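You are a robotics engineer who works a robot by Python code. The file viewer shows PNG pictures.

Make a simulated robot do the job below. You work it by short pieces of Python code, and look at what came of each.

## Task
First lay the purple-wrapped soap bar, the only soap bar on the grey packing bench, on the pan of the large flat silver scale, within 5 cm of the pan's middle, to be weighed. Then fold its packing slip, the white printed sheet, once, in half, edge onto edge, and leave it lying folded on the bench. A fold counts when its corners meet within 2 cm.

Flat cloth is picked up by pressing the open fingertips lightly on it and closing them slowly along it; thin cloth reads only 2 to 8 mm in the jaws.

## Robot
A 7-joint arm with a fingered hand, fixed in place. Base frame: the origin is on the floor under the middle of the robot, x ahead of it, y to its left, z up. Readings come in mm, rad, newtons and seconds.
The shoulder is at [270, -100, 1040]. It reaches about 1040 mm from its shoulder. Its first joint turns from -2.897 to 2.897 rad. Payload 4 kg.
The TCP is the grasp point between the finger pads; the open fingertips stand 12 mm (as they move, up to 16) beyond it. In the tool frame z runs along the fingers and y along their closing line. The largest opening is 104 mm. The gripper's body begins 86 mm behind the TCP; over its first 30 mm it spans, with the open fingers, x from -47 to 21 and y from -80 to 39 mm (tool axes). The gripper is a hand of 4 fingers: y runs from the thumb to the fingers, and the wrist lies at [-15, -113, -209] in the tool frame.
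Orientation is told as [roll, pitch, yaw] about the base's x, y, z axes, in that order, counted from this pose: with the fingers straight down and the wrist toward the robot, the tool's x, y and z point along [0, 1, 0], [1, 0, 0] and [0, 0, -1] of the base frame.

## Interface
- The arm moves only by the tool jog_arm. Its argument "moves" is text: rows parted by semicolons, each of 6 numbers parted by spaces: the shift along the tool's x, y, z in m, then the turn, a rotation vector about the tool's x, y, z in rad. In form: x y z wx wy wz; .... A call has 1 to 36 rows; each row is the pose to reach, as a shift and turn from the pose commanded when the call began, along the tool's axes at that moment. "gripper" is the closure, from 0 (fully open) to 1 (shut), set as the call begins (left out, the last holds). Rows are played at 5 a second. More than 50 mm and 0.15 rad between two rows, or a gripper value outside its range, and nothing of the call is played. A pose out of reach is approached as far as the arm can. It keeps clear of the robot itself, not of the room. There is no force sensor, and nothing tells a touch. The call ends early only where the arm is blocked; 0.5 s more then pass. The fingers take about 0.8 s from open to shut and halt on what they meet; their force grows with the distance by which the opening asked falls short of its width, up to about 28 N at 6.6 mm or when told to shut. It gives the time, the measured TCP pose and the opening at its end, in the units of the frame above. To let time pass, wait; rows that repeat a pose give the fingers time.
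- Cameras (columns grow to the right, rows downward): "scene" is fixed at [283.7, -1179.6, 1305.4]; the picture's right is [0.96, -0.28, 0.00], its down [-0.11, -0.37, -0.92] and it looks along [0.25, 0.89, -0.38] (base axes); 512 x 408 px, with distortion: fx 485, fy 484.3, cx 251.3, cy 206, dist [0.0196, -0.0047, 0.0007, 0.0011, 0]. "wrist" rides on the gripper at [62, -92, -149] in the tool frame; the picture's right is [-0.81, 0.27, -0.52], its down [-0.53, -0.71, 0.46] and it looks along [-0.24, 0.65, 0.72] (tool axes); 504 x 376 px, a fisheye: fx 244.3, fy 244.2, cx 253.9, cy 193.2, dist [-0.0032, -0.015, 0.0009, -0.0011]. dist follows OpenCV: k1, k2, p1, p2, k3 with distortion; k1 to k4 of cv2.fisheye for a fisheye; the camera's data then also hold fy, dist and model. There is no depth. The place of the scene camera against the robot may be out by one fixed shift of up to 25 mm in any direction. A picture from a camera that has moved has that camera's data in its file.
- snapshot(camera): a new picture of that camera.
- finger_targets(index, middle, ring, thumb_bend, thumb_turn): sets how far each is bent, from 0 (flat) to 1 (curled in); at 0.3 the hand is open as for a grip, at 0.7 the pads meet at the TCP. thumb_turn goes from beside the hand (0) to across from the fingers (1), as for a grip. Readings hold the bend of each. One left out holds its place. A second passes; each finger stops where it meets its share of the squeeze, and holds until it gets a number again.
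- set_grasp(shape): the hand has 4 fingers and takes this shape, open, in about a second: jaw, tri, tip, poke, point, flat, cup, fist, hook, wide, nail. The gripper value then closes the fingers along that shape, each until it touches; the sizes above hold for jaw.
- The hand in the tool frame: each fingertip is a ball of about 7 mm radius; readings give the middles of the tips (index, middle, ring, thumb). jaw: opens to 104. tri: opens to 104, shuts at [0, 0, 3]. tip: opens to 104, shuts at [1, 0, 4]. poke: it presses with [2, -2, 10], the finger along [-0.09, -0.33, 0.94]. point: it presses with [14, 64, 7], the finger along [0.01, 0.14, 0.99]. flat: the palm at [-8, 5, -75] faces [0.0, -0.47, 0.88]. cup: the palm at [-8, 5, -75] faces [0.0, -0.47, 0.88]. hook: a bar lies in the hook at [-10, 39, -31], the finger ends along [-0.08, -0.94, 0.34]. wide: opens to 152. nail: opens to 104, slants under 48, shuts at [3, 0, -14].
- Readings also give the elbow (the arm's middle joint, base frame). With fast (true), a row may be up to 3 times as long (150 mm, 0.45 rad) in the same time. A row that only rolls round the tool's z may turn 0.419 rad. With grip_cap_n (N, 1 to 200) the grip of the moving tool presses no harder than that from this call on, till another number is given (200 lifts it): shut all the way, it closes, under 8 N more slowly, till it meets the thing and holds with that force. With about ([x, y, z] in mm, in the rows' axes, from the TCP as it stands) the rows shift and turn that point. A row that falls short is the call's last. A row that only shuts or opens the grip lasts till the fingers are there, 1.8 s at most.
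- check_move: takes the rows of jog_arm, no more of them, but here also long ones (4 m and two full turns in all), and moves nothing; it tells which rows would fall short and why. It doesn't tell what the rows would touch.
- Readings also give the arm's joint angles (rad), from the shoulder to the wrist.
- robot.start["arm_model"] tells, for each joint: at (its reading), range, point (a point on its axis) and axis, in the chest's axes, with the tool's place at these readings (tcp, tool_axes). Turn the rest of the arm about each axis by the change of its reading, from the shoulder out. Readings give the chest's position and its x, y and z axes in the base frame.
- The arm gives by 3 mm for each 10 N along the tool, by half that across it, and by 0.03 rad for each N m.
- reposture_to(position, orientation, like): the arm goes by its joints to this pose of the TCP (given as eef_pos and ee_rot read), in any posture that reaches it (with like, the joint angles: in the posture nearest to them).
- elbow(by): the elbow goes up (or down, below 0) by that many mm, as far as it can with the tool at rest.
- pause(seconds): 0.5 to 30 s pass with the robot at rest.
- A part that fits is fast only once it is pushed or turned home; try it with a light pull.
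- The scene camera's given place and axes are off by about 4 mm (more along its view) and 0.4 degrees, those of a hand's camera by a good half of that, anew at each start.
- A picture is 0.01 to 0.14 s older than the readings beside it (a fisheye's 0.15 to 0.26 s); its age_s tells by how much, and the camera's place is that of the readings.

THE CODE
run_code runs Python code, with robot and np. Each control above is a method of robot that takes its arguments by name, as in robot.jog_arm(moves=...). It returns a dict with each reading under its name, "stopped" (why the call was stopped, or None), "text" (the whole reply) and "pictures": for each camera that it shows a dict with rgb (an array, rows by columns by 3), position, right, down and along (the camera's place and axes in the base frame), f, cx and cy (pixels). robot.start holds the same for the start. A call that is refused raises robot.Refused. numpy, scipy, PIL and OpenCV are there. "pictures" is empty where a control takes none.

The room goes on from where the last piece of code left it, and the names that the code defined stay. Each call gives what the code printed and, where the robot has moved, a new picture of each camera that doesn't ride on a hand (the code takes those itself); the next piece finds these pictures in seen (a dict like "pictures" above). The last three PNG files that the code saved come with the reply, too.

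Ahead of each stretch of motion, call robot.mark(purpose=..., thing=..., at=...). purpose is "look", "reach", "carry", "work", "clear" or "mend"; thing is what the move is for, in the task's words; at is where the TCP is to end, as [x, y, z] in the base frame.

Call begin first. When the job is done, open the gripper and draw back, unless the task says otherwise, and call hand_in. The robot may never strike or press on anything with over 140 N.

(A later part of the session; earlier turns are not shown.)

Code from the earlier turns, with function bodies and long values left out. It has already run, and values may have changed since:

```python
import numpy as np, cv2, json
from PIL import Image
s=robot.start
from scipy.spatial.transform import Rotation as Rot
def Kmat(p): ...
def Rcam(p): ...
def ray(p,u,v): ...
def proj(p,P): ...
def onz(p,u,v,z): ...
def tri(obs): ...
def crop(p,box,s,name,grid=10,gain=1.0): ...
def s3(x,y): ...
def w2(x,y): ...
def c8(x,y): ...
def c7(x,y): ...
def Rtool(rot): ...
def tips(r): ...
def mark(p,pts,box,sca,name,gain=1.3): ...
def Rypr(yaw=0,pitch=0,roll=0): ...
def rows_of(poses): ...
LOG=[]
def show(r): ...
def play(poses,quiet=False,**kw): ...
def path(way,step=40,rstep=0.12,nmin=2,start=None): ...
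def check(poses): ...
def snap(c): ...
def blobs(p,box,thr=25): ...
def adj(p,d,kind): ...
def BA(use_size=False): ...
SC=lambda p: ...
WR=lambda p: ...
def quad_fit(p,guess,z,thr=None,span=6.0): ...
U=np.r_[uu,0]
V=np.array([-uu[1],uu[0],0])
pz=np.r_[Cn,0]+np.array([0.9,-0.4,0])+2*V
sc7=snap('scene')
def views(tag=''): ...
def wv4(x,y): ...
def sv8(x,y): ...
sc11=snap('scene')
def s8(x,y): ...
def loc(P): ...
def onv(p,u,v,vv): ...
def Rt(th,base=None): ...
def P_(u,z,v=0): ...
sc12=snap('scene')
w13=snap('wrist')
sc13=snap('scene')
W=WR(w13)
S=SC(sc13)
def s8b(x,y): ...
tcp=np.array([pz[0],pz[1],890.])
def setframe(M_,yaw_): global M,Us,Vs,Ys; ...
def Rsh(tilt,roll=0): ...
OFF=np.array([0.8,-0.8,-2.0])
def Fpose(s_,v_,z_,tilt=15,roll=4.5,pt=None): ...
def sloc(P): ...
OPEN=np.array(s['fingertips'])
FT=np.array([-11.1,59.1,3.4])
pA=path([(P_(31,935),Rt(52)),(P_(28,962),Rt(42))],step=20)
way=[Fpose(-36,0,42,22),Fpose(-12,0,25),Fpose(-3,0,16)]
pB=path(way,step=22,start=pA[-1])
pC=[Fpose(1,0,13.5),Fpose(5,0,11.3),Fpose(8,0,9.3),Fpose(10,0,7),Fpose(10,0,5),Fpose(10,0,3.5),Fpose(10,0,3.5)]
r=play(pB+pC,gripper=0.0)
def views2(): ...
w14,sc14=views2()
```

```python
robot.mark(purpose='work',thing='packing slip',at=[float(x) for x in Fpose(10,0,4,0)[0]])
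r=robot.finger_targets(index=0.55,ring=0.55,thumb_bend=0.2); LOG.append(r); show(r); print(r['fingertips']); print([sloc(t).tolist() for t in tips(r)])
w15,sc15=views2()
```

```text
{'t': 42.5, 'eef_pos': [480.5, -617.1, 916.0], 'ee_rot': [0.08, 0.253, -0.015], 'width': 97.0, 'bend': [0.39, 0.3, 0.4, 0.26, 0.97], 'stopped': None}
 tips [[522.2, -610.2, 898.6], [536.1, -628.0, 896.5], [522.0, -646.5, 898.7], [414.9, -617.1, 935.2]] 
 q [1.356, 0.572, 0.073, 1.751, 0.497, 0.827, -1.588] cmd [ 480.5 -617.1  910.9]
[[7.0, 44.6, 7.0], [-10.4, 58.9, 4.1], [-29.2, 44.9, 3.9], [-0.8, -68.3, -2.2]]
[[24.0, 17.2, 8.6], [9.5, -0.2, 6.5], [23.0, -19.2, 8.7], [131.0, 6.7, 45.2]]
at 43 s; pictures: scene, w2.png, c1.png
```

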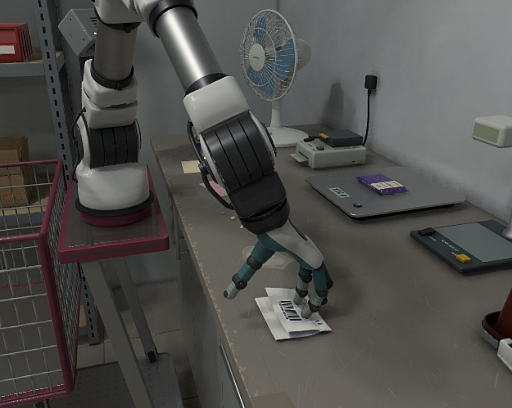

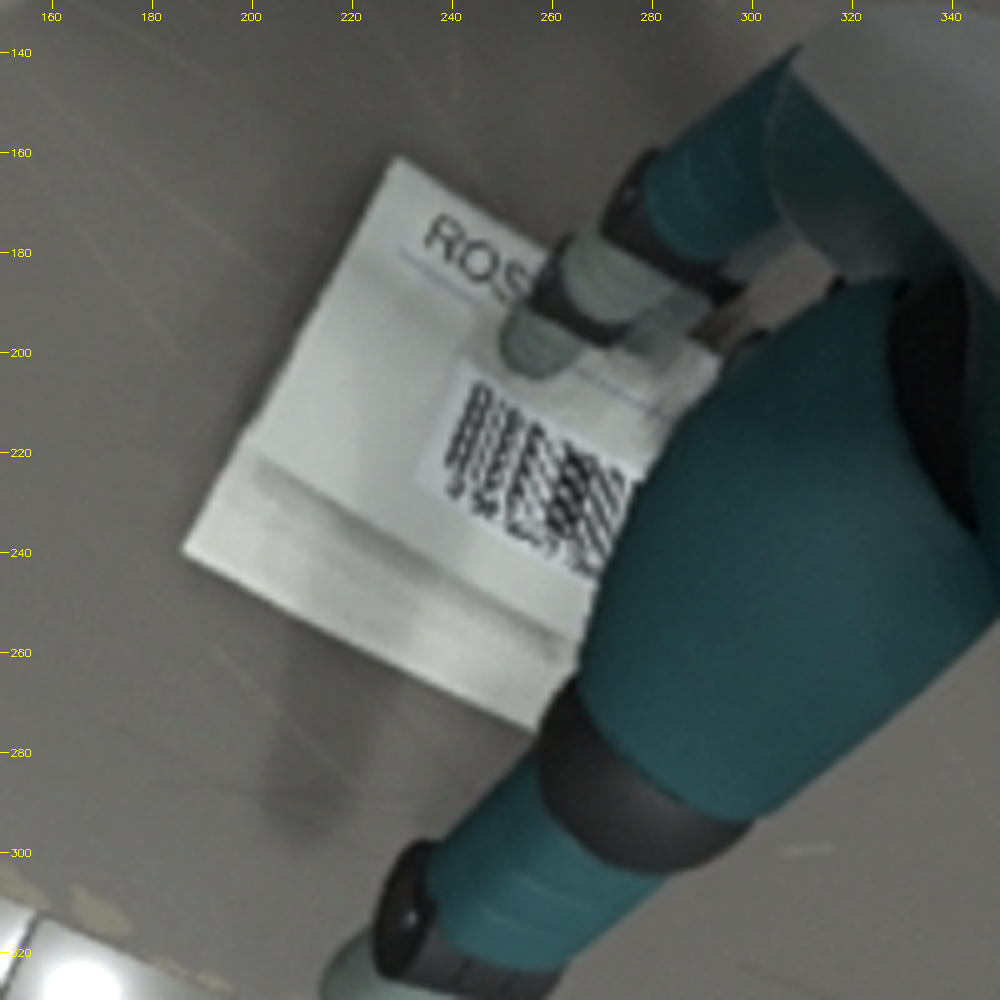

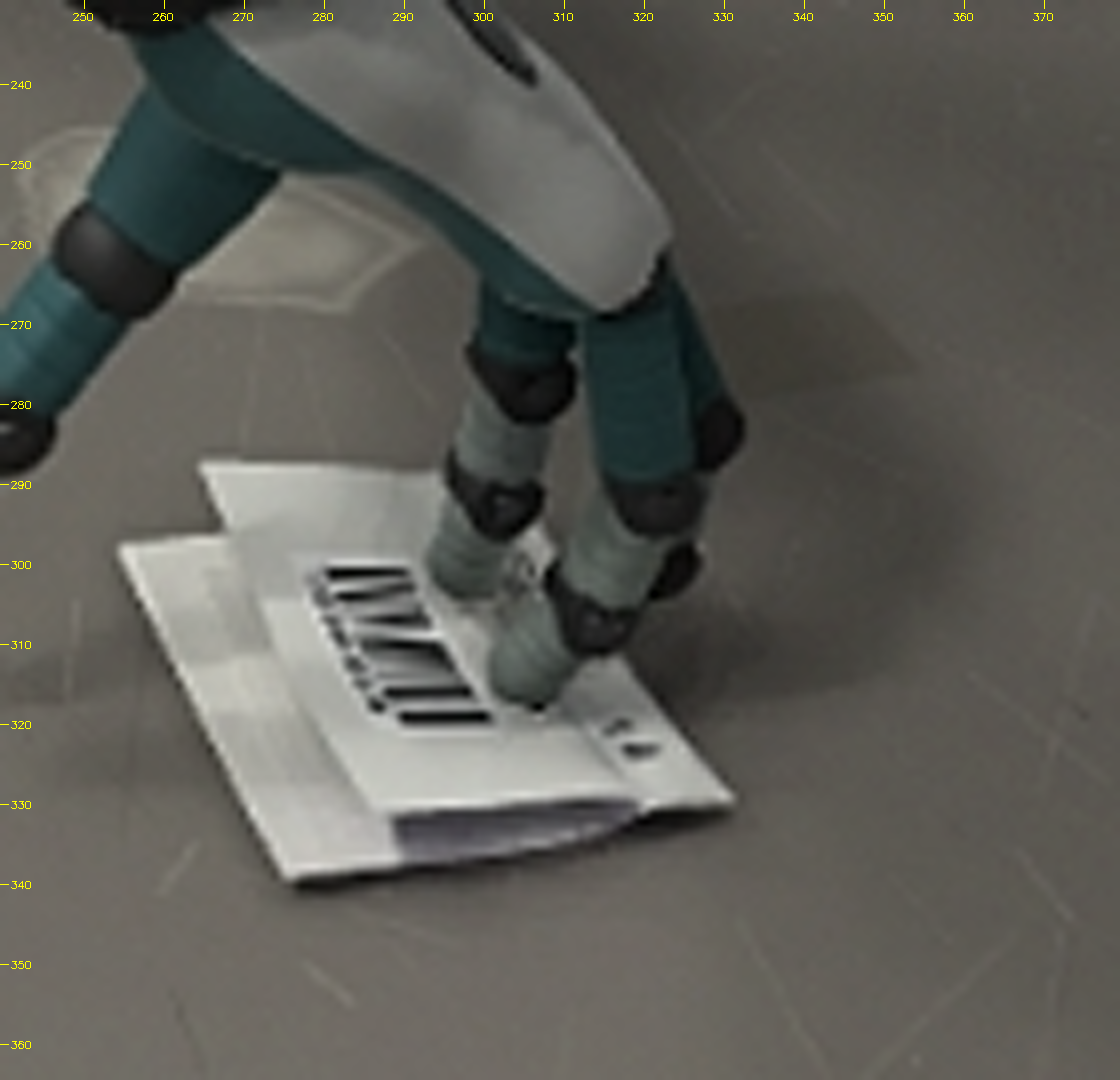

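```python
W=WR(w15);S=SC(sc15)
def s8c(x,y): return (240+(x+.5)/8-.5,230+(y+.5)/8-.5)
def w5c(x,y): return (150+(x+.5)/5-.5,130+(y+.5)/5-.5)
def onvs(p,u,v,vv):
    d=ray(p,u,v); t=(vv-(p['position']-M)@Vs)/(d@Vs); return p['position']+t*d
X,e=tri([(W,*w5c(181,549)),(S,*s8c(116,544))]); print('B',sloc(X),e, sloc(onz(S,*s8c(116,544),890.5)))
X,e=tri([(W,*w5c(240,436)),(S,*s8c(198,462))]); print('A',sloc(X),e)
print('C',sloc(onz(S,*s8c(287,884),891)),'apex-',sloc(onz(S,*s8c(736,802),893)),'apex+',sloc(onz(W,*w5c(398,155),892)))
for vv in (-52,-53.5,-55): print(vv,[(n,sloc(onvs(S,*s8c(*q),vv)).tolist()) for n,q in (('C',(287,884)),('D',(386,817)),('m',(560,795)),('val',(640,808)),('apex',(736,802)))])
crop(sc15,(270,305,340,350),16,'c1.png',gain=1.1)
crop(w15,(175,150,300,290),8,'w2.png',gain=1.25)
```

```text
B [85.9 49.9  2.6] [0.2 0.2] [85.4 52.9  0.5]
A [69.2 50.9 17.7] [0.6 0.6]
C [ 83.1 -52.5   1. ] apex- [  3.3 -52.8   3. ] apex+ [ 3.5 51.2  2. ]
-52 [('C', [82.9, -52.0, 0.6]), ('D', [65.9, -52.0, 11.0]), ('m', [35.1, -52.0, 9.7]), ('val', [20.5, -52.0, 4.4]), ('apex', [2.9, -52.0, 2.3])]
-53.5 [('C', [83.4, -53.5, 1.8]), ('D', [66.4, -53.5, 12.2]), ('m', [35.7, -53.5, 10.9]), ('val', [21.1, -53.5, 5.6]), ('apex', [3.6, -53.5, 3.6])]
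-55 [('C', [83.8, -55.0, 3.1]), ('D', [66.9, -55.0, 13.4]), ('m', [36.3, -55.0, 12.1]), ('val', [21.8, -55.0, 6.8]), ('apex', [4.3, -55.0, 4.8])]
at 43 s; pictures: c1.png, w2.png
```

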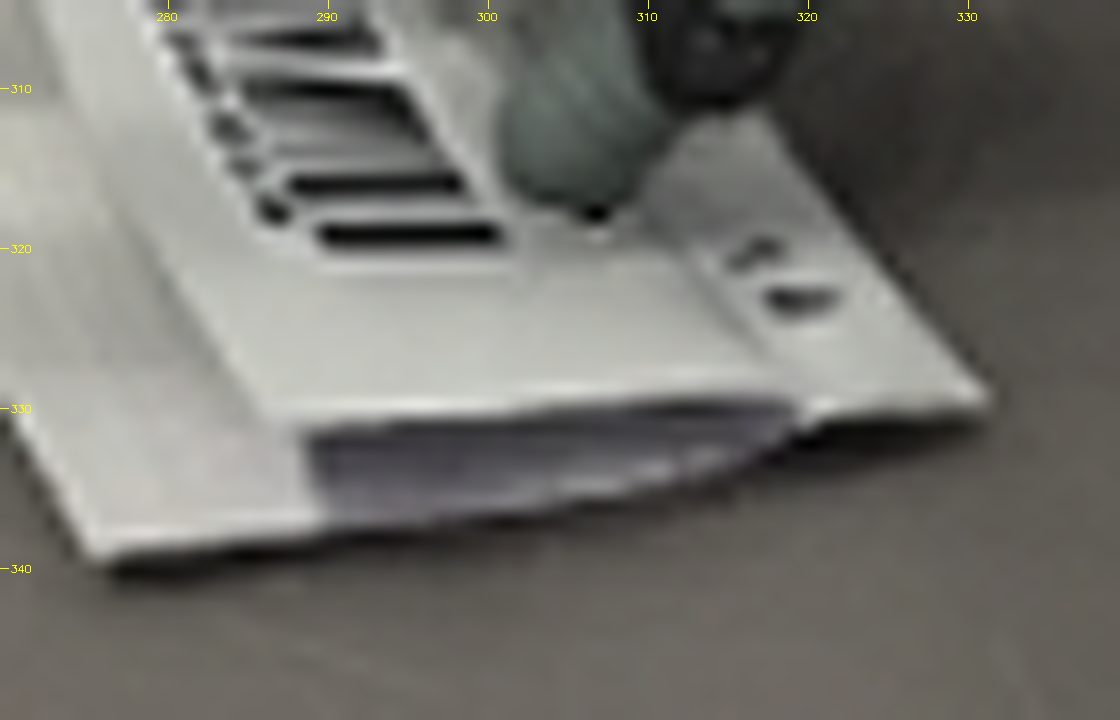

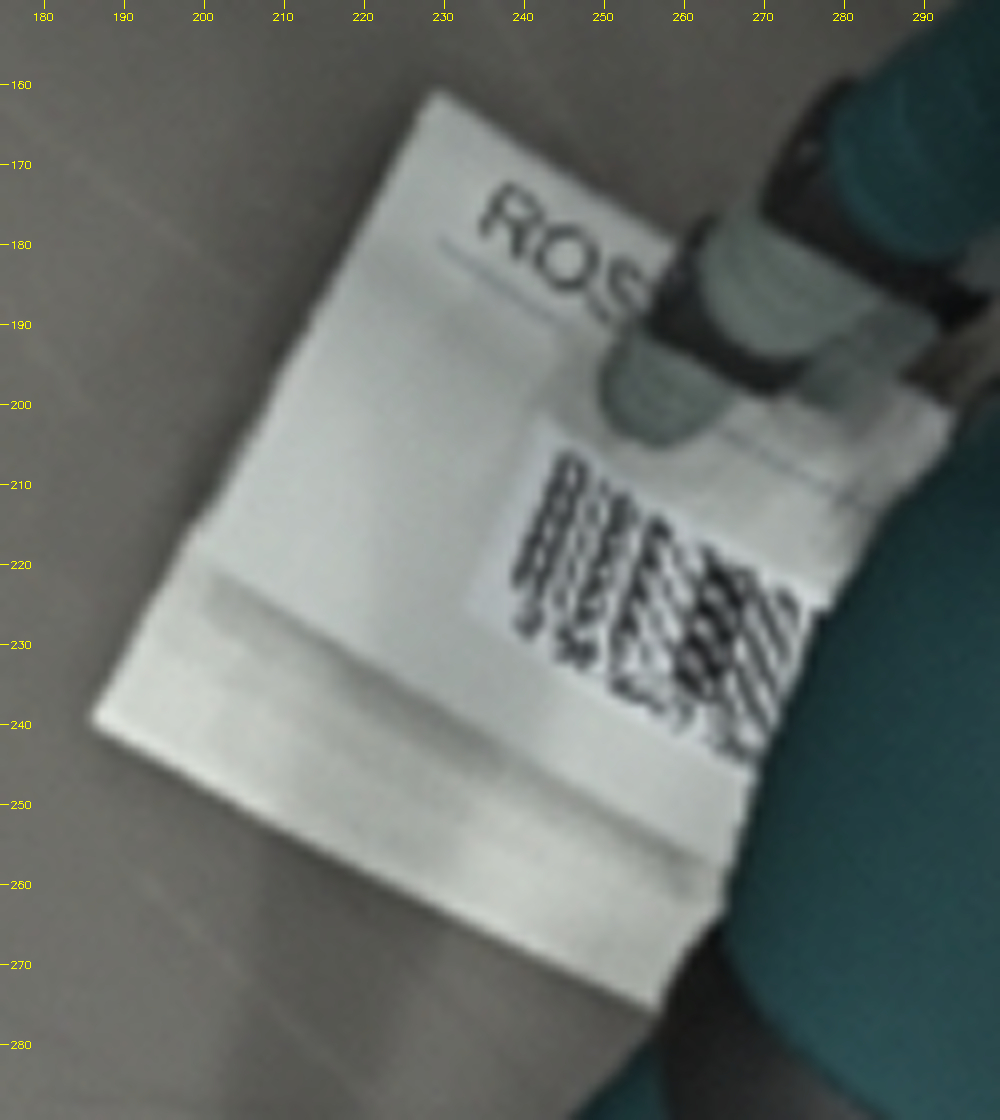

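```python
robot.mark(purpose='work',thing='packing slip',at=[float(x) for x in Fpose(-4,-20,42)[0]])
r=play(path([Fpose(9,0,14),Fpose(-4,-20,42)],step=12))
print([sloc(t).tolist() for t in tips(r)])
w16,sc16=views2()
```

```text
{'t': 44.5, 'eef_pos': [495.4, -636.3, 952.2], 'ee_rot': [0.085, 0.262, -0.013], 'width': 86.7, 'bend': [0.46, 0.29, 0.54, 0.34, 0.99], 'stopped': None}
 tips [[528.5, -629.6, 936.8], [551.7, -648.6, 932.4], [521.1, -664.5, 942.1], [433.5, -635.6, 970.0]] 
 q [1.321, 0.572, 0.051, 1.637, 0.456, 0.93, -1.506] cmd [ 493.9 -637.6  949.4]
[[17.0, -2.0, 46.8], [-6.8, -20.2, 42.4], [23.3, -37.1, 52.1], [111.8, -11.2, 80.0]]
at 44 s; pictures: scene, w2.png, c1.png
```

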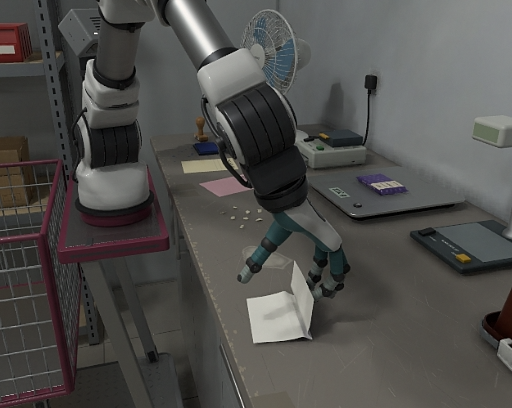

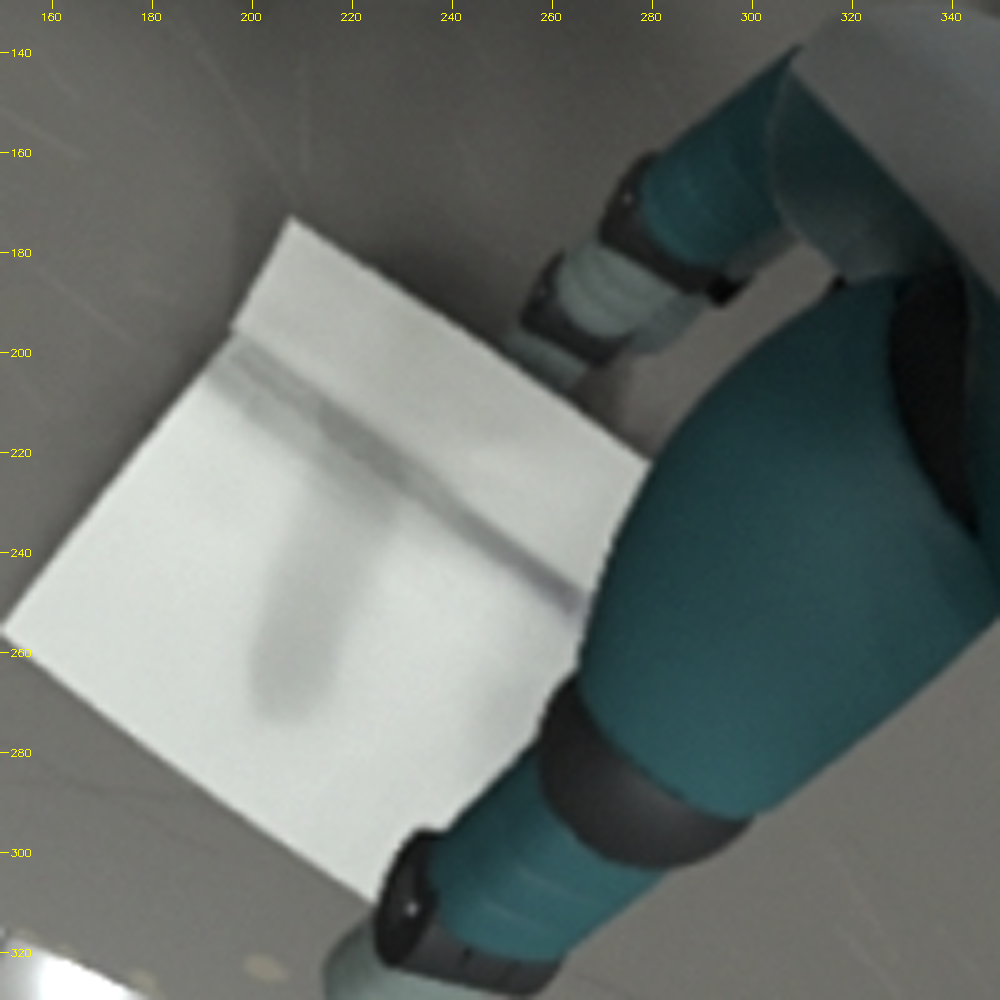

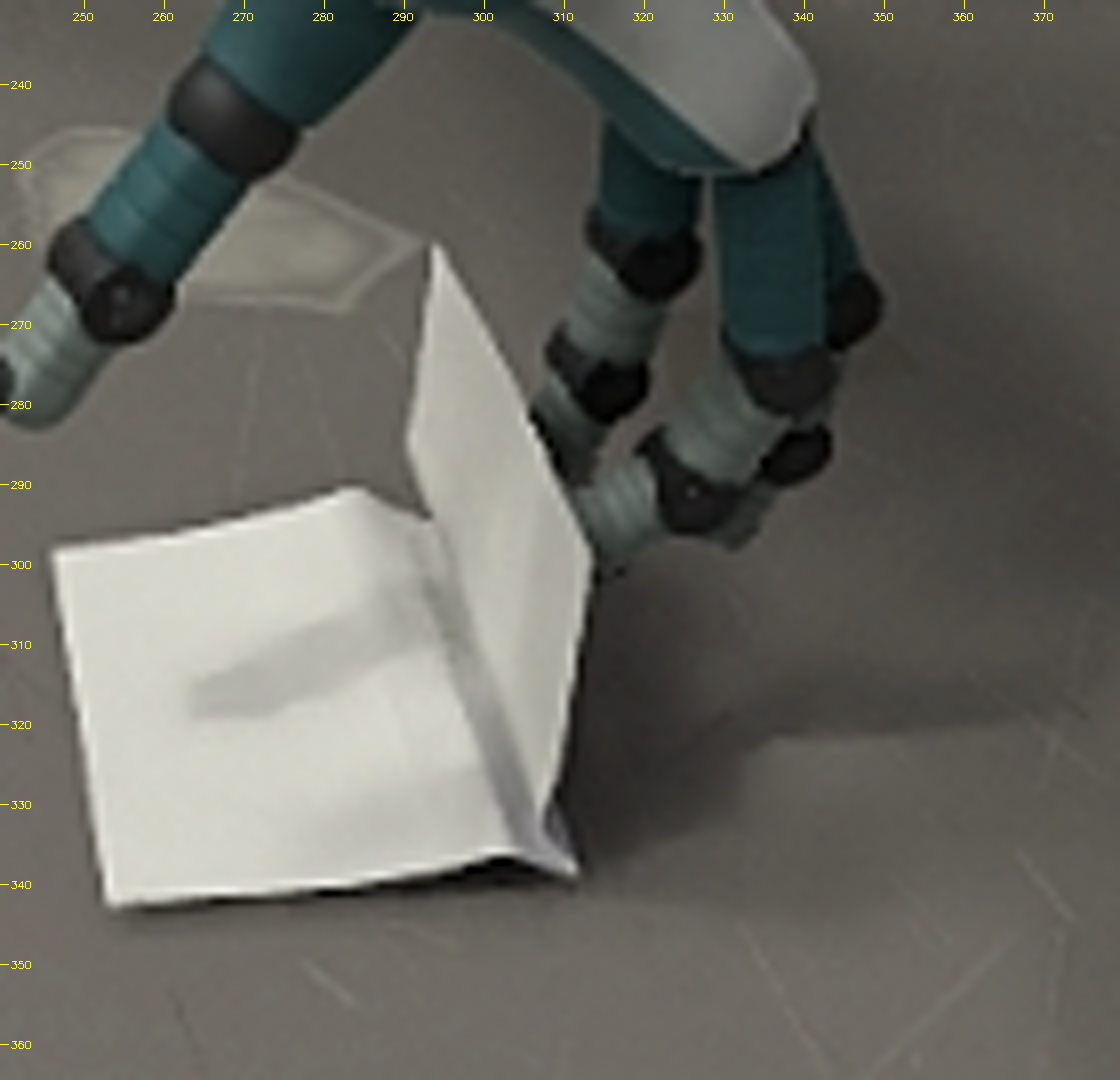

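```python
W=WR(w16);S=SC(sc16)
B_=onz(S,*s8c(50,550),890.5);C_=onz(S,*s8c(106,908),890.5);am=onz(S,*s8c(580,878),890.5);ap=onz(S,*s8c(432,520),890.5)
print(B_,onz(W,*w5c(-1,632),890.5),C_,am,ap,np.linalg.norm(am-C_),np.linalg.norm(B_-C_))
d=B_-C_; yaw_=np.degrees(np.arctan2(-d[0],d[1])); print(yaw_)
setframe(am+d/2,yaw_); print(M,sloc(C_),sloc(B_))
print('A',[ (sloc(X),e) for X,e in [tri([(W,*w5c(290,215)),(S,*s8c(435,241))])]])
print('val1+',[ (sloc(X),e) for X,e in [tri([(W,*w5c(230,327)),(S,*s8c(406,440))])]])
print('-y',[(n,sloc(onvs(S,*s8c(*q),-52.5)).tolist()) for n,q in (('C',(106,908)),('m',(330,888)),('m',(420,872)),('val2',(507,852)),('apex',(580,878)),('val1',(545,812)),('m',(567,722)),('D',(594,555)))])
print('+y',[(n,sloc(onvs(S,*s8c(*q),52.5)).tolist()) for n,q in (('B',(50,550)),('m',(200,528)),('val2',(355,487)),('apex',(432,520)),('val1',(406,440)),('A',(435,241)))])
crop(sc16,(270,315,325,352),20,'c1.png',gain=1.1)
crop(sc16,(260,255,315,305),20,'c2.png',gain=1.1)
crop(w16,(140,160,300,320),7,'w2.png',gain=1.15)
```

```text
[ 449.38643732 -570.83369208  890.5       ] [ 450.3914012  -572.43933979  890.5       ] [ 430.36465723 -674.78926537  890.5       ] [ 508.52200191 -689.31322012  890.5       ] [ 522.79708467 -581.45548472  890.5       ] 79.49538218027098 105.68154680990196
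-10.369264679134574
[ 518.03289195 -637.33543347  890.        ] [ 79.5 -52.6   0.5] [79.5 53.1  0.5]
A [(array([ 6.4, 52.4, 64.1]), array([1.1, 1.1]))]
val1+ [(array([11.2, 51.9, 21.5]), array([0.6, 0.6]))]
-y [('C', [79.5, -52.5, 0.4]), ('m', [42.1, -52.5, 1.5]), ('m', [27.0, -52.5, 3.6]), ('val2', [12.5, -52.5, 6.5]), ('apex', [-0.1, -52.5, 0.2]), ('val1', [6.4, -52.5, 14.1]), ('m', [3.5, -52.5, 31.8]), ('D', [0.4, -52.5, 63.8])]
+y [('B', [79.5, 52.5, 0.9]), ('m', [50.8, 52.5, 3.9]), ('val2', [21.1, 52.5, 11.1]), ('apex', [6.0, 52.5, 2.7]), ('val1', [11.6, 52.5, 20.9]), ('A', [7.3, 52.5, 63.6])]
at 44 s; pictures: c1.png, c2.png, w2.png
```

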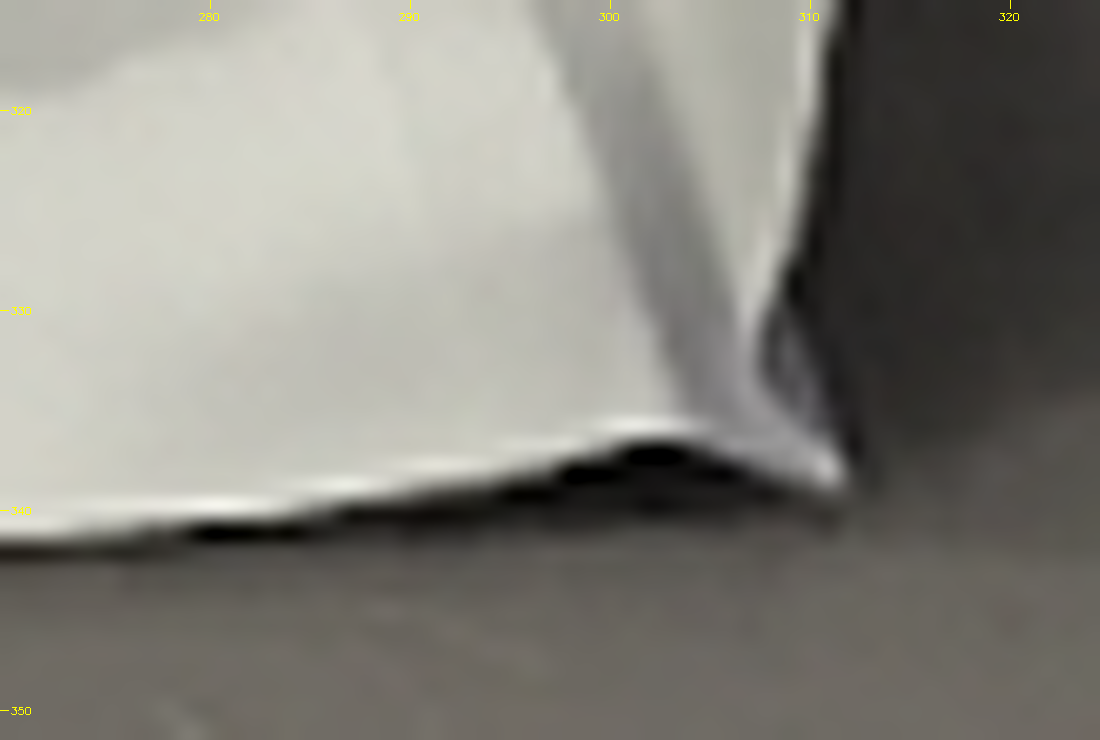

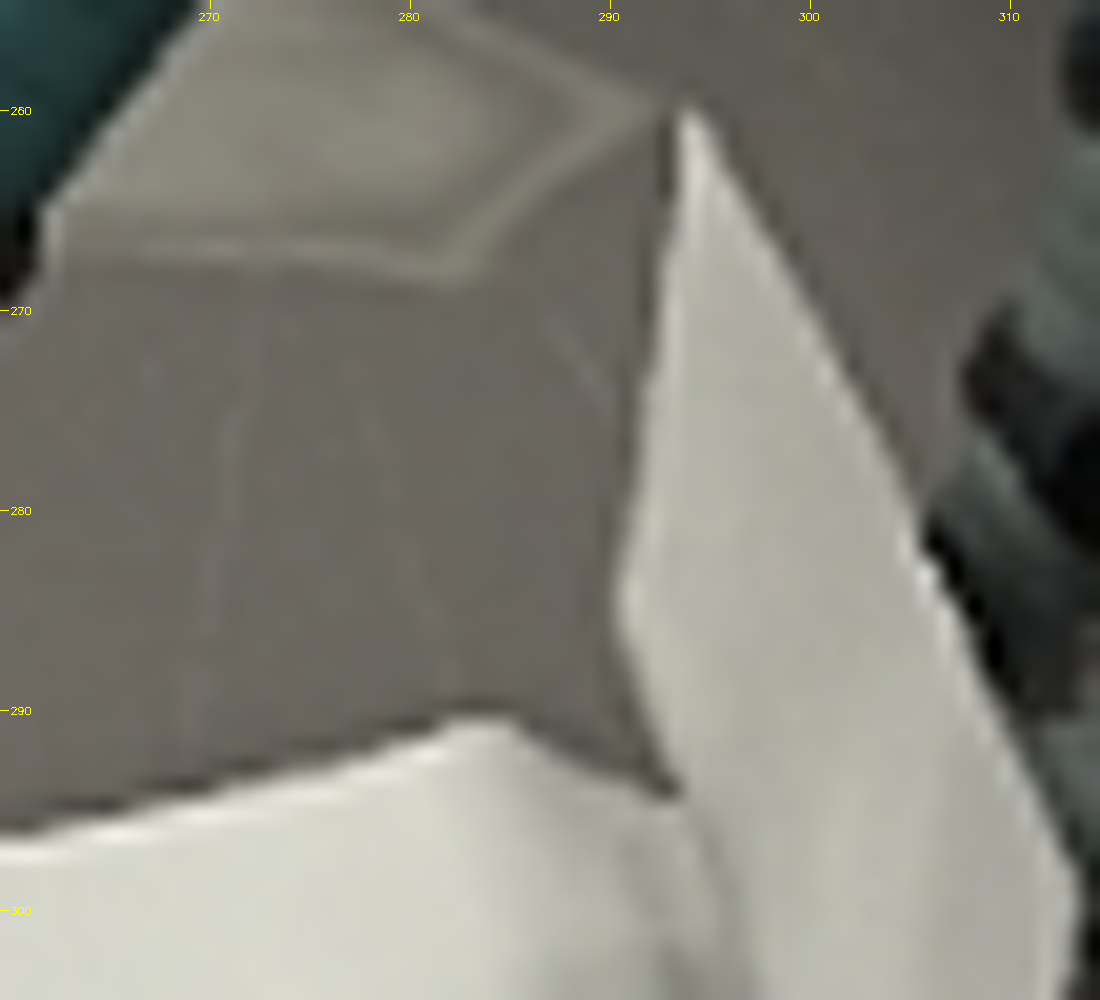

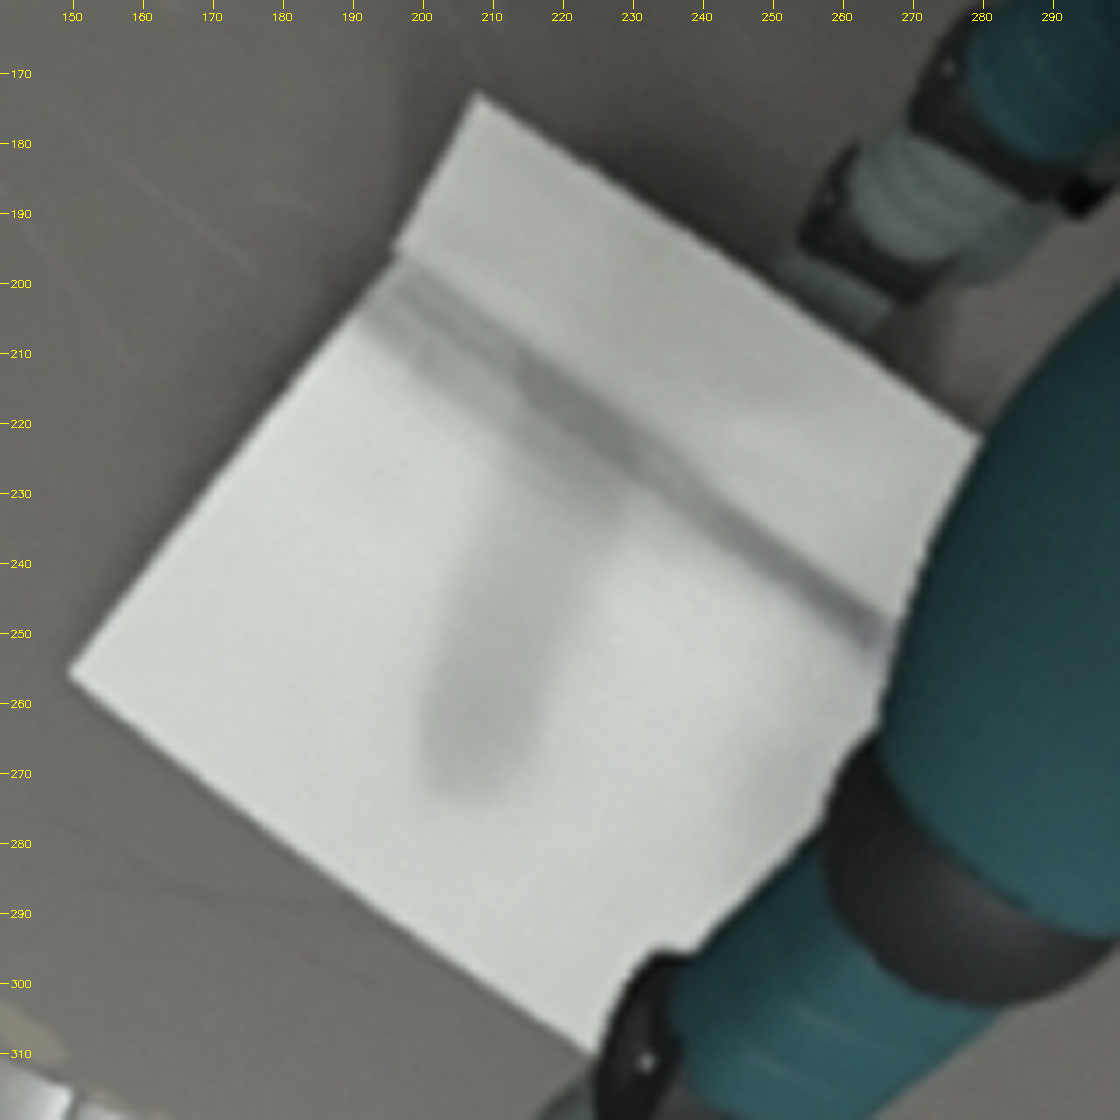

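```python
import time
ims=[snap('scene')['rgb'].astype(float) for _ in range(8)]; print(np.std(ims,0).mean())
sc16a=dict(sc16); sc16a['rgb']=np.mean(ims,0)
from scipy.ndimage import map_coordinates
def profile(p,vv,srange=(-15,95),zrange=(-8,72),k=11):
    ss=np.arange(srange[1],srange[0],-1/k); zz=np.arange(zrange[1],zrange[0],-1/k)
    Sg,Zg=np.meshgrid(ss,zz); P=M-Sg[...,None]*Us+vv*Vs+Zg[...,None]*np.array([0,0,1.])
    C=(P-p['position'])@Rcam(p)
    if p['model']=='fisheye': uv=proj(p,P.reshape(-1,3)).reshape(Sg.shape+(2,))
    else:
        x=C[...,0]/C[...,2];y=C[...,1]/C[...,2];r2=x*x+y*y;d=p['dist'];f=1+d[0]*r2+d[1]*r2*r2
        uv=np.stack([p['cx']+p['f']*(x*f+2*d[2]*x*y+d[3]*(r2+2*x*x)),p['cy']+p['fy']*(y*f+d[2]*(r2+2*y*y)+2*d[3]*x*y)],-1)
    im=cv2.remap(np.asarray(p['rgb'],np.float32),uv[...,0].astype(np.float32),uv[...,1].astype(np.float32),cv2.INTER_CUBIC)
    im=np.clip(im,0,255).astype(np.uint8).copy()
    for s_ in range(-100,200,10):
        if srange[0]<s_<srange[1]:
            X=int((srange[1]-s_)*k); cv2.line(im,(X,0),(X,10),(255,255,0),1); cv2.putText(im,str(s_),(X-8,24),0,0.45,(255,255,0),1)
    for z_ in range(0,200,10):
        if z_<zrange[1]:
            Y=int((zrange[1]-z_)*k); cv2.line(im,(0,Y),(10,Y),(255,255,0),1); cv2.putText(im,str(z_),(12,Y+4),0,0.45,(255,255,0),1)
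    return im
Sa=SC(sc16a)
Image.fromarray(profile(Sa,-52.5)).save('c1.png'); Image.fromarray(profile(Sa,52.5)).save('c2.png')
g=sc16a['rgb'].mean(2)
def edge_sub(vals):
    d=np.diff(vals); k=int(np.argmax(d)); lo=vals[max(k-3,0)]; hi=vals[min(k+3,len(vals)-1)]; seg=np.clip((vals[k-2:k+4]-lo)/(hi-lo),-0.3,1.3); return k+3.5-seg.sum()
pts=[]
for u_ in range(249,293):
    v0=284; pts.append(sloc(onvs(Sa,u_,v0+edge_sub(g[v0:305,u_]),52.5))[[0,2]])
print(np.array(pts).tolist())
pts=[]
for v_ in range(263,291):
    u0=285; pts.append(sloc(onvs(Sa,u0+edge_sub(g[v_,u0:299]),v_,52.5))[[0,2]])
print(np.array(pts).tolist())
```

```text
0.6904501222704651
[[74.7, 1.2], [73.1, 1.2], [71.6, 1.6], [70.1, 1.6], [68.5, 1.8], [67.0, 1.9], [65.5, 1.9], [64.0, 2.1], [62.4, 2.4], [60.9, 2.6], [59.4, 2.5], [57.8, 2.7], [56.3, 2.6], [54.8, 3.1], [53.2, 3.3], [51.7, 3.6], [50.2, 3.8], [48.6, 4.3], [47.1, 4.4], [45.5, 4.7], [44.0, 4.7], [42.5, 5.2], [41.0, 5.9], [39.4, 6.0], [37.9, 6.4], [36.4, 6.9], [34.8, 7.1], [33.3, 7.1], [31.8, 7.9], [30.2, 8.1], [28.7, 8.8], [27.2, 9.0], [25.6, 9.5], [24.1, 10.5], [22.6, 10.7], [21.0, 10.5], [19.5, 10.0], [17.9, 8.3], [16.3, 7.3], [14.7, 5.7], [13.2, 4.7], [11.6, 5.1], [10.1, 4.8], [8.4, 1.5]]
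[[7.9, 58.0], [8.1, 56.3], [7.8, 54.6], [8.1, 52.9], [8.4, 51.2], [8.8, 49.5], [8.7, 47.8], [9.0, 46.1], [9.1, 44.4], [9.1, 42.7], [8.7, 40.9], [10.0, 39.3], [9.8, 37.5], [9.8, 35.8], [9.7, 34.0], [9.9, 32.3], [10.1, 30.6], [10.7, 28.9], [10.7, 27.1], [11.0, 25.4], [11.4, 23.6], [11.7, 21.9], [11.6, 20.1], [11.1, 18.3], [10.3, 16.5], [9.9, 14.7], [9.2, 12.9], [8.6, 11.0]]
at 44 s; pictures: c1.png, c2.png
```

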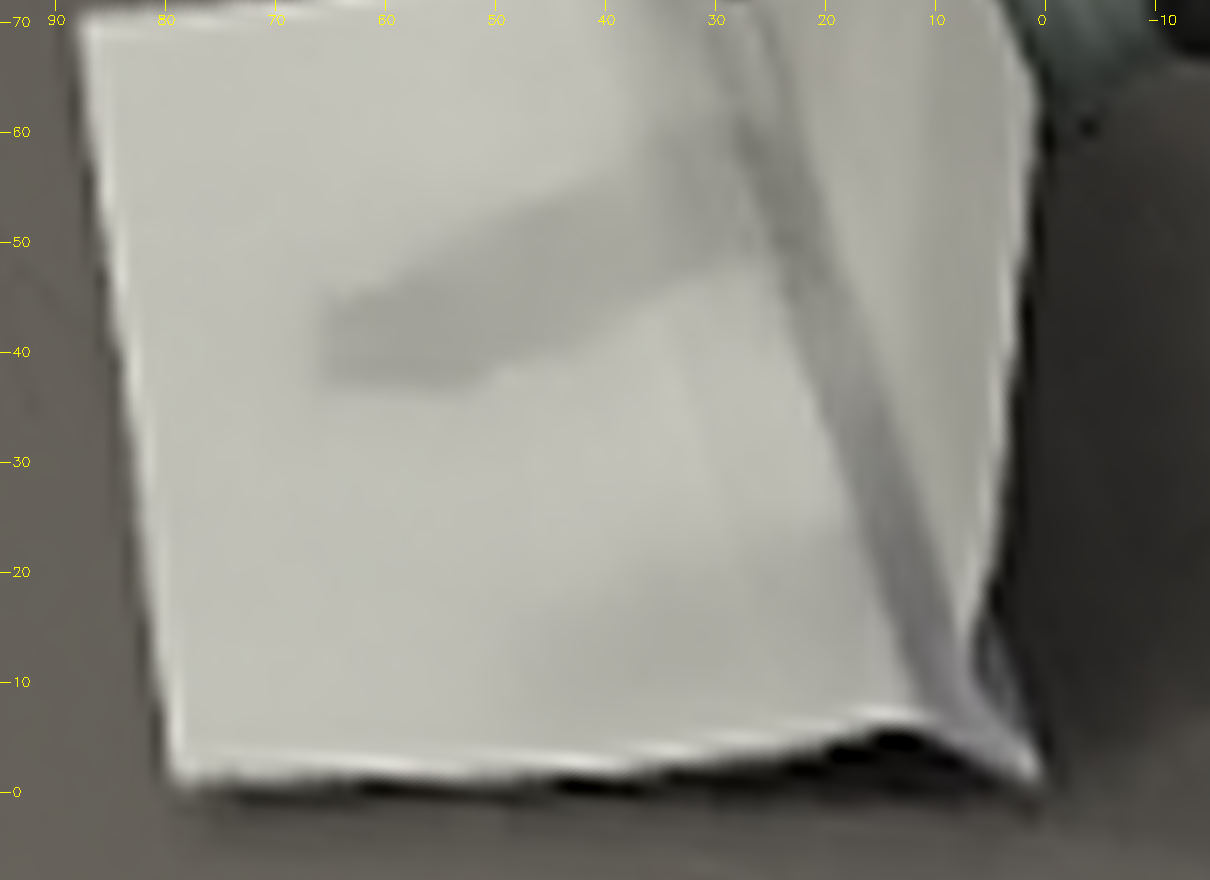

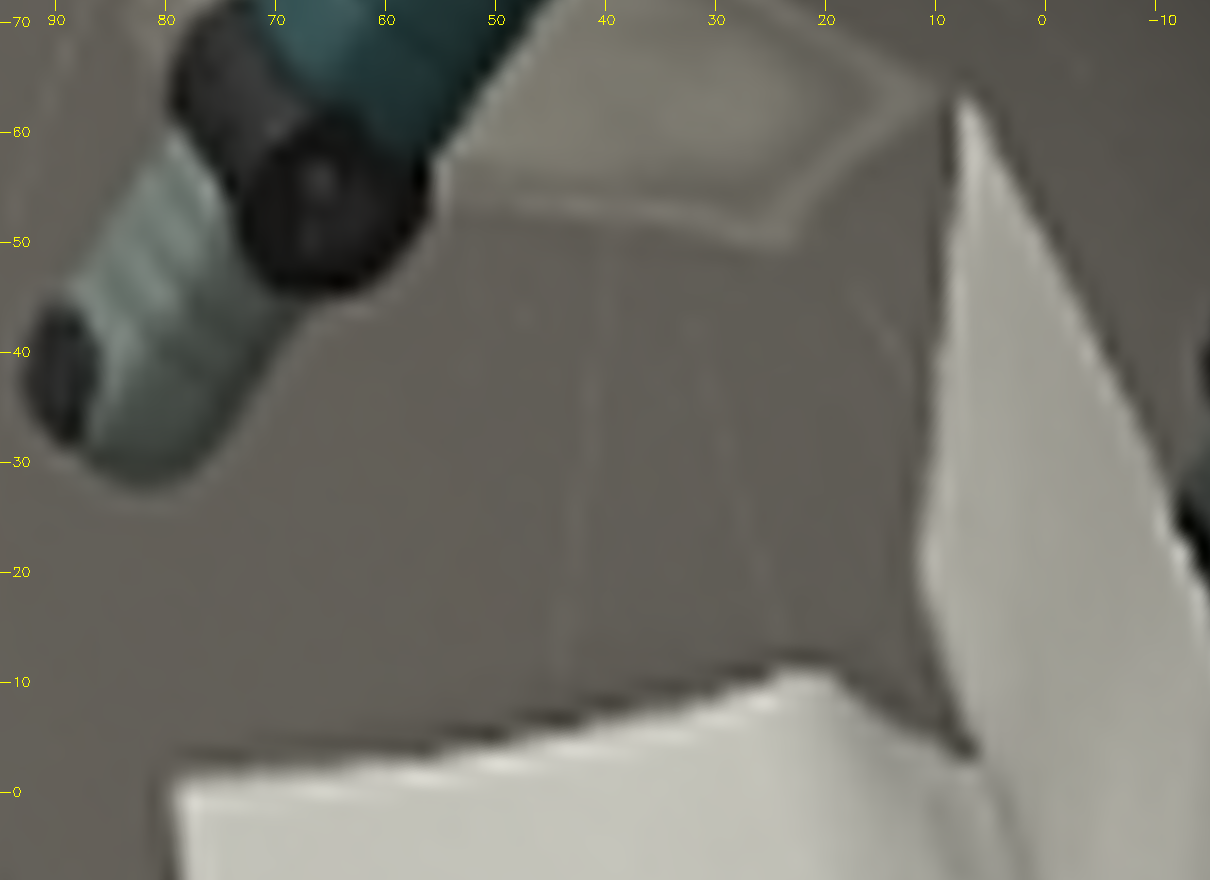

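```python
import shutil, importlib.util
print(shutil.which('gcc'),shutil.which('cc'),importlib.util.find_spec('numba'),importlib.util.find_spec('matplotlib'))
def toolpt(p,r,px,xt):
    R=Rtool(r['ee_rot']); o=np.array(r['eef_pos']); d=ray(p,*px); n=R[:,0]
    t=(xt-(p['position']-o)@n)/(d@n); return (R.T@(p['position']+t*d-o)).round(1)
r11=[r for r in LOG if abs(r['t']-28.4)<.01][0]; r7=[r for r in LOG if abs(r['t']-21.7)<.01][0]; r14=[r for r in LOG if abs(r['t']-38.7)<.01][0]; r12=[r for r in LOG if abs(r['t']-32.8)<.01][0]
print('shut thumb',[toolpt(SC(sc11),r11,s8(*q),0)[1:].tolist() for q in [(455,440),(412,355),(347,205),(362,40)]])
print('shut thumb tilted',[toolpt(SC(sc12),r12,s8b(*q),0)[1:].tolist() for q in [(585,450),(627,335),(718,165),(850,40)]])
print('shut index tilted',[toolpt(SC(sc12),r12,s8b(*q),6)[1:].tolist() for q in [(660,445),(765,388),(900,270)]])
print('shut ring tilted',[toolpt(SC(sc13),r12,s8b(*q),-28.5)[1:].tolist() for q in [(680,530),(785,555),(920,512),(1050,370)]])
def sv8b(x,y): return (250+(x+.5)/8-.5,240+(y+.5)/8-.5)
print('40mm thumb',[toolpt(SC(sc7),r7,sv8b(*q),0)[1:].tolist() for q in [(422,540),(385,462),(366,290),(395,130)]])
print('40mm ring',[toolpt(SC(sc7),r7,sv8b(*q),-28)[1:].tolist() for q in [(765,530),(835,470),(890,340),(800,150)]])
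print('open ring',[toolpt(SC(sc14),r14,s8c(*q),-28)[1:].tolist() for q in [(675,608),(695,485),(625,290)]])
```

```text
None None None None
shut thumb [[-8.6, 2.4], [-18.3, -16.9], [-32.5, -49.1], [-30.8, -79.6]]
shut thumb tilted [[-4.1, 1.1], [-18.4, -18.0], [-34.5, -49.9], [-35.5, -83.4]]
shut index tilted [[14.3, -11.9], [22.0, -34.7], [23.1, -69.4]]
shut ring tilted [[-2.5, 0.2], [20.6, -12.6], [36.5, -37.9], [32.1, -73.3]]
40mm thumb [[-27.9, 4.9], [-36.2, -14.1], [-41.3, -51.0], [-36.5, -81.7]]
40mm ring [[27.0, 1.0], [41.4, -7.8], [51.1, -32.7], [28.1, -76.9]]
open ring [[63.0, -11.9], [57.7, -38.0], [30.8, -75.6]]
at 44 s; pictures: none, as the robot has not moved
```

```python
src='''
import numpy as np, cv2
from PIL import Image
TH={7.5:[(-7.5,2),(-18.4,-17.5),(-33.5,-49.5),(-33,-82)],27.5:[(-27.5,3),(-36,-14),(-41,-51),(-35,-82)],59:[(-59,2.5),(-61,-17),(-52,-52),(-36,-82)]}
FI={7.0:[(7,3),(21,-10),(36,-35),(31,-72)],26.5:[(26.5,3.5),(41,-8),(51,-33),(31,-73)],59:[(59,3.4),(63,-12),(58,-38),(31,-74)]}
RAD=np.array([7.5,9,11,14,7,7.5,9,10.])
def lerp(T,y):
    k=sorted(T); A=np.array([T[i] for i in k],float)
    if y<k[0]: return A[0]+(A[1]-A[0])*(y-k[0])/(k[1]-k[0])
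    i=0 if y<=k[1] else 1
    return A[i]+(A[i+1]-A[i])*(y-k[i])/(k[i+1]-k[i])
def hand(q):
    u,z,th,yt,yf=q; t=np.radians(th); P=np.r_[lerp(TH,yt),lerp(FI,yf)]
    ey=complex(np.cos(t),-np.sin(t)); ez=complex(-np.sin(t),-np.cos(t))
    return complex(u,z)+P[:,0]*ey+P[:,1]*ez
CA=np.array([0,1,2,4,5,6]);CB=CA+1
class Sheet:
    def __init__(s,rest,y,mut,muf,x0=None,start=0j,head=0.):
        s.rest=np.radians(np.array(rest,float)); s.B,n=s.rest.shape; s.N=n+2; s.h=148/(s.N-1)
        s.y=np.radians(np.array(y,float))[:,None]; s.mut=np.array(mut,float)[:,None]; s.muf=np.array(muf,float)[:,None,None]
        a=np.radians(np.array(head,float)).reshape(-1,1)+np.c_[np.zeros(s.B),np.cumsum(s.rest,1)]
        s.x=start+np.c_[np.zeros(s.B),np.cumsum(s.h*np.exp(1j*a),1)]; s.x+=1j*(0.3-s.x.imag.min(1,keepdims=True))
        s.v=np.zeros_like(s.x); s.k=28./s.h; s.w=0.0122/s.N; s.m=1.24e-6/s.N*6
        s.ft=np.zeros(s.x.shape); s.M=3*(s.N-1)+1; s.fh=np.zeros((s.B,s.M,6)); s.th=s.rest.copy()
        s.I=np.zeros((s.N,s.M))
        for j in range(s.M):
            i=min(j//3,s.N-2); f=j/3-i; s.I[i,j]=1-f; s.I[i+1,j]=f
        s.I=s.I.astype(complex); i,j=np.meshgrid(np.arange(s.N),np.arange(s.N-1),indexing='ij'); s.mask=(i!=j)&(i!=j+1); s.q=None; s.frames=[]
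    def go(s,q1,T,dt=1e-4,snaps=1):
        q1=np.array(q1,float); q0=q1 if s.q is None else s.q; n=int(T/dt); Hp=hand(q0); H0=Hp; sub=20
        for it in range(n):
            if it%sub==0:
                H0=Hp; H1=hand(q0+(q1-q0)*min(1,(it+sub)/n))
                e=np.diff(s.x,axis=1); d=s.x[:,:,None]-s.x[:,None,:-1]; t=np.clip((d*e.conj()[:,None]).real/s.h**2,0,1)
                pb,pi,pj=np.nonzero((abs(d-t*e[:,None])<2.5)&s.mask)
            H=H0+(H1-H0)*((it%sub+1)/sub); vH=(H-Hp)/dt; Hp=H
            x=s.x; F=np.zeros_like(x)-1j*s.w-s.m*14*s.v
            e=np.diff(x,axis=1); L=abs(e); t=e/L; dv=np.diff(s.v,axis=1)
            f=(8*(L-s.h)+6e-4*(dv*t.conj()).real)*t; F[:,:-1]+=f; F[:,1:]-=f
            a=np.angle(t[:,1:]*t[:,:-1].conj()); da=(a-s.th+np.pi)%(2*np.pi)-np.pi; s.th=s.th+da
            s.rest=np.clip(s.rest,s.th-s.y,s.th+s.y); Mo=s.k*(s.th-s.rest)+s.k*1e-3*da/dt+60*(s.th-np.clip(s.th,-3.05,3.05))
            Q=np.zeros(e.shape); Q[:,1:]-=Mo; Q[:,:-1]+=Mo; f=Q/L*1j*t; F[:,1:]+=f; F[:,:-1]-=f
            N=np.maximum(0,8*(0.2-x.imag)-3e-4*s.v.imag*(x.imag<.2)); s.ft=np.clip(s.ft-4*s.v.real*dt,-s.mut*N,s.mut*N); F+=s.ft+1j*N
            P=x@s.I; Vp=s.v@s.I; A=H[CA]; E=H[CB]-A; d=P[:,:,None]-A; tt=np.clip((d*E.conj()).real/abs(E)**2,0,1); d=d-tt*E; D=abs(d)+1e-9
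            pen=RAD[CA]+tt*(RAD[CB]-RAD[CA])+0.2-D
            if pen.max()>0:
                nn=d/D; N=np.maximum(0,3*pen); vr=Vp[:,:,None]-(vH[CA]+tt*(vH[CB]-vH[CA]))
                s.fh=np.clip(s.fh-1.5*(vr*(1j*nn).conj()).real*dt,-s.muf*N,s.muf*N); F+=((N+1j*s.fh)*nn).sum(2)@s.I.T
            else: s.fh[:]=0
            if len(pb):
                ee=e[pb,pj]; d=x[pb,pi]-x[pb,pj]; tt=np.clip((d*ee.conj()).real/abs(ee)**2,0,1); d=d-tt*ee; D=abs(d)+1e-9; nn=d/D
                N=np.maximum(0,4*(0.8-D)); vr=((s.v[pb,pi]-s.v[pb,pj]*(1-tt)-s.v[pb,pj+1]*tt)*(1j*nn).conj()).real
                f=(N-1j*np.clip(1e-3*vr,-.4*N,.4*N))*nn
                np.add.at(F,(pb,pi),f); np.add.at(F,(pb,pj),-f*(1-tt)); np.add.at(F,(pb,pj+1),-f*tt)
            s.v=s.v+F/s.m*dt; s.x=x+s.v*dt
            if snaps and (it+1)%(n//snaps)==0: s.frames.append((s.x.copy(),H.copy()))
        s.q=q1
    def draw(s,name,u0=-100,u1=100,k=1.5,cols=5,frames=None,zt=100):
        W=int((u1-u0)*k);Hh=int((zt+5)*k); tiles=[]; col=[(255,0,0),(0,150,0),(0,0,255),(200,0,200),(0,170,170),(200,130,0)]
        for x,H in (frames or s.frames):
            im=np.full((Hh,W,3),255,np.uint8); px=lambda c:(int((c.real-u0)*k),int((zt-c.imag)*k))
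            for a,b in zip(CA,CB):
                for f in np.linspace(0,1,12): cv2.circle(im,px(H[a]+f*(H[b]-H[a])),int((RAD[a]+f*(RAD[b]-RAD[a]))*k),(200,200,200),-1)
            cv2.line(im,px(u0+0j),px(u1+0j),(0,0,0),1); cv2.rectangle(im,(0,0),(W-1,Hh-1),(150,150,150))
            for b in range(s.B): cv2.polylines(im,[np.array([px(c) for c in x[b]])],False,col[b%6],1,cv2.LINE_AA)
            tiles.append(im)
        while len(tiles)%cols: tiles.append(np.full((Hh,W,3),255,np.uint8))
        Image.fromarray(np.vstack([np.hstack(tiles[i:i+cols]) for i in range(0,len(tiles),cols)])).save(name)
    def rep(s,a=4,b=14):
        for r,x in zip(np.degrees(s.rest),s.x): print(np.round(r[a:b]).astype(int).tolist(),'sum %.0f'%r.sum(),'gap %.1f'%abs(x[0]-x[-1]),'h %.1f'%x.imag.max())
'''
open('sheet2d.py','w').write(src)
import sys,copy; sys.path.insert(0,'.'); import sheet2d; importlib.reload(sheet2d); from sheet2d import Sheet,hand
# node 0 = free edge of the long (lower) half, heading +u; hinge i is node i+1
def rest0(kind):
    r=np.zeros(19); r[10]=155
    if kind==0: r[8]=-35; r[12]=-35
    if kind==1: r[7]=-30; r[8]=-10; r[13]=-30
    if kind==2: r[8]=-20;r[9]=-20; r[11]=-15; r[12]=-18
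    return r
def fresh():
    sh=Sheet([rest0(k) for k in (0,1,2,0)],y=[33,28,22,33],mut=[.5,.5,.5,.25],muf=[1.2,1.2,1.2,1.],head=6); sh.x-=sh.x[:,11:12].real+2
    return sh
t0=time.time(); sh=fresh(); sh.go([0,160,0,27,27],0.5); 
sh.go([-7,60,0,27,27],0.2); sh.go([-7,26,0,27,27],0.3); sh.go([-7,26,0,7.2,6.8],0.5); print(time.time()-t0)
sh.go([-7,32,20,7.2,6.8],0.3); sh.go([-7,27,42,7.2,6.8],0.4); sh.go([0,18,36,7.2,6.8],0.4); sh.go([8,13,15,7.2,6.8],0.4); sh.go([14,10.4,0,7.2,6.8],0.4); sh.rep()
sh.go([14,11,-15,7.2,6.8],0.3); sh.rep(); sh.draw('c1.png'); print(time.time()-t0)
```

```text
5.0791685581207275
[0, 0, 0, 0, -35, -36, 155, -53, -5, 27] sum 52 gap 71.8 h 62.3
[0, 0, 0, -30, -10, 0, 155, 0, 0, -30] sum -15 gap 72.0 h 22.1
[0, 0, 0, 0, -20, -35, 155, -48, 8, 39] sum 99 gap 69.4 h 67.2
[0, 0, 0, 0, -35, -32, 155, 0, -35, 35] sum 89 gap 61.9 h 62.2
[0, 0, 0, 0, -35, -69, 155, -39, -5, 39] sum 46 gap 71.4 h 44.6
[0, 0, 0, -30, -10, 0, 155, 0, 0, -30] sum -15 gap 68.7 h 20.1
[0, 0, 0, 0, -20, -77, 155, -48, 8, 52] sum 70 gap 72.8 h 44.9
[0, 0, 0, 0, -50, -35, 155, 0, -35, 36] sum 83 gap 68.0 h 42.3
15.007078170776367
at 44 s; pictures: c1.png
```

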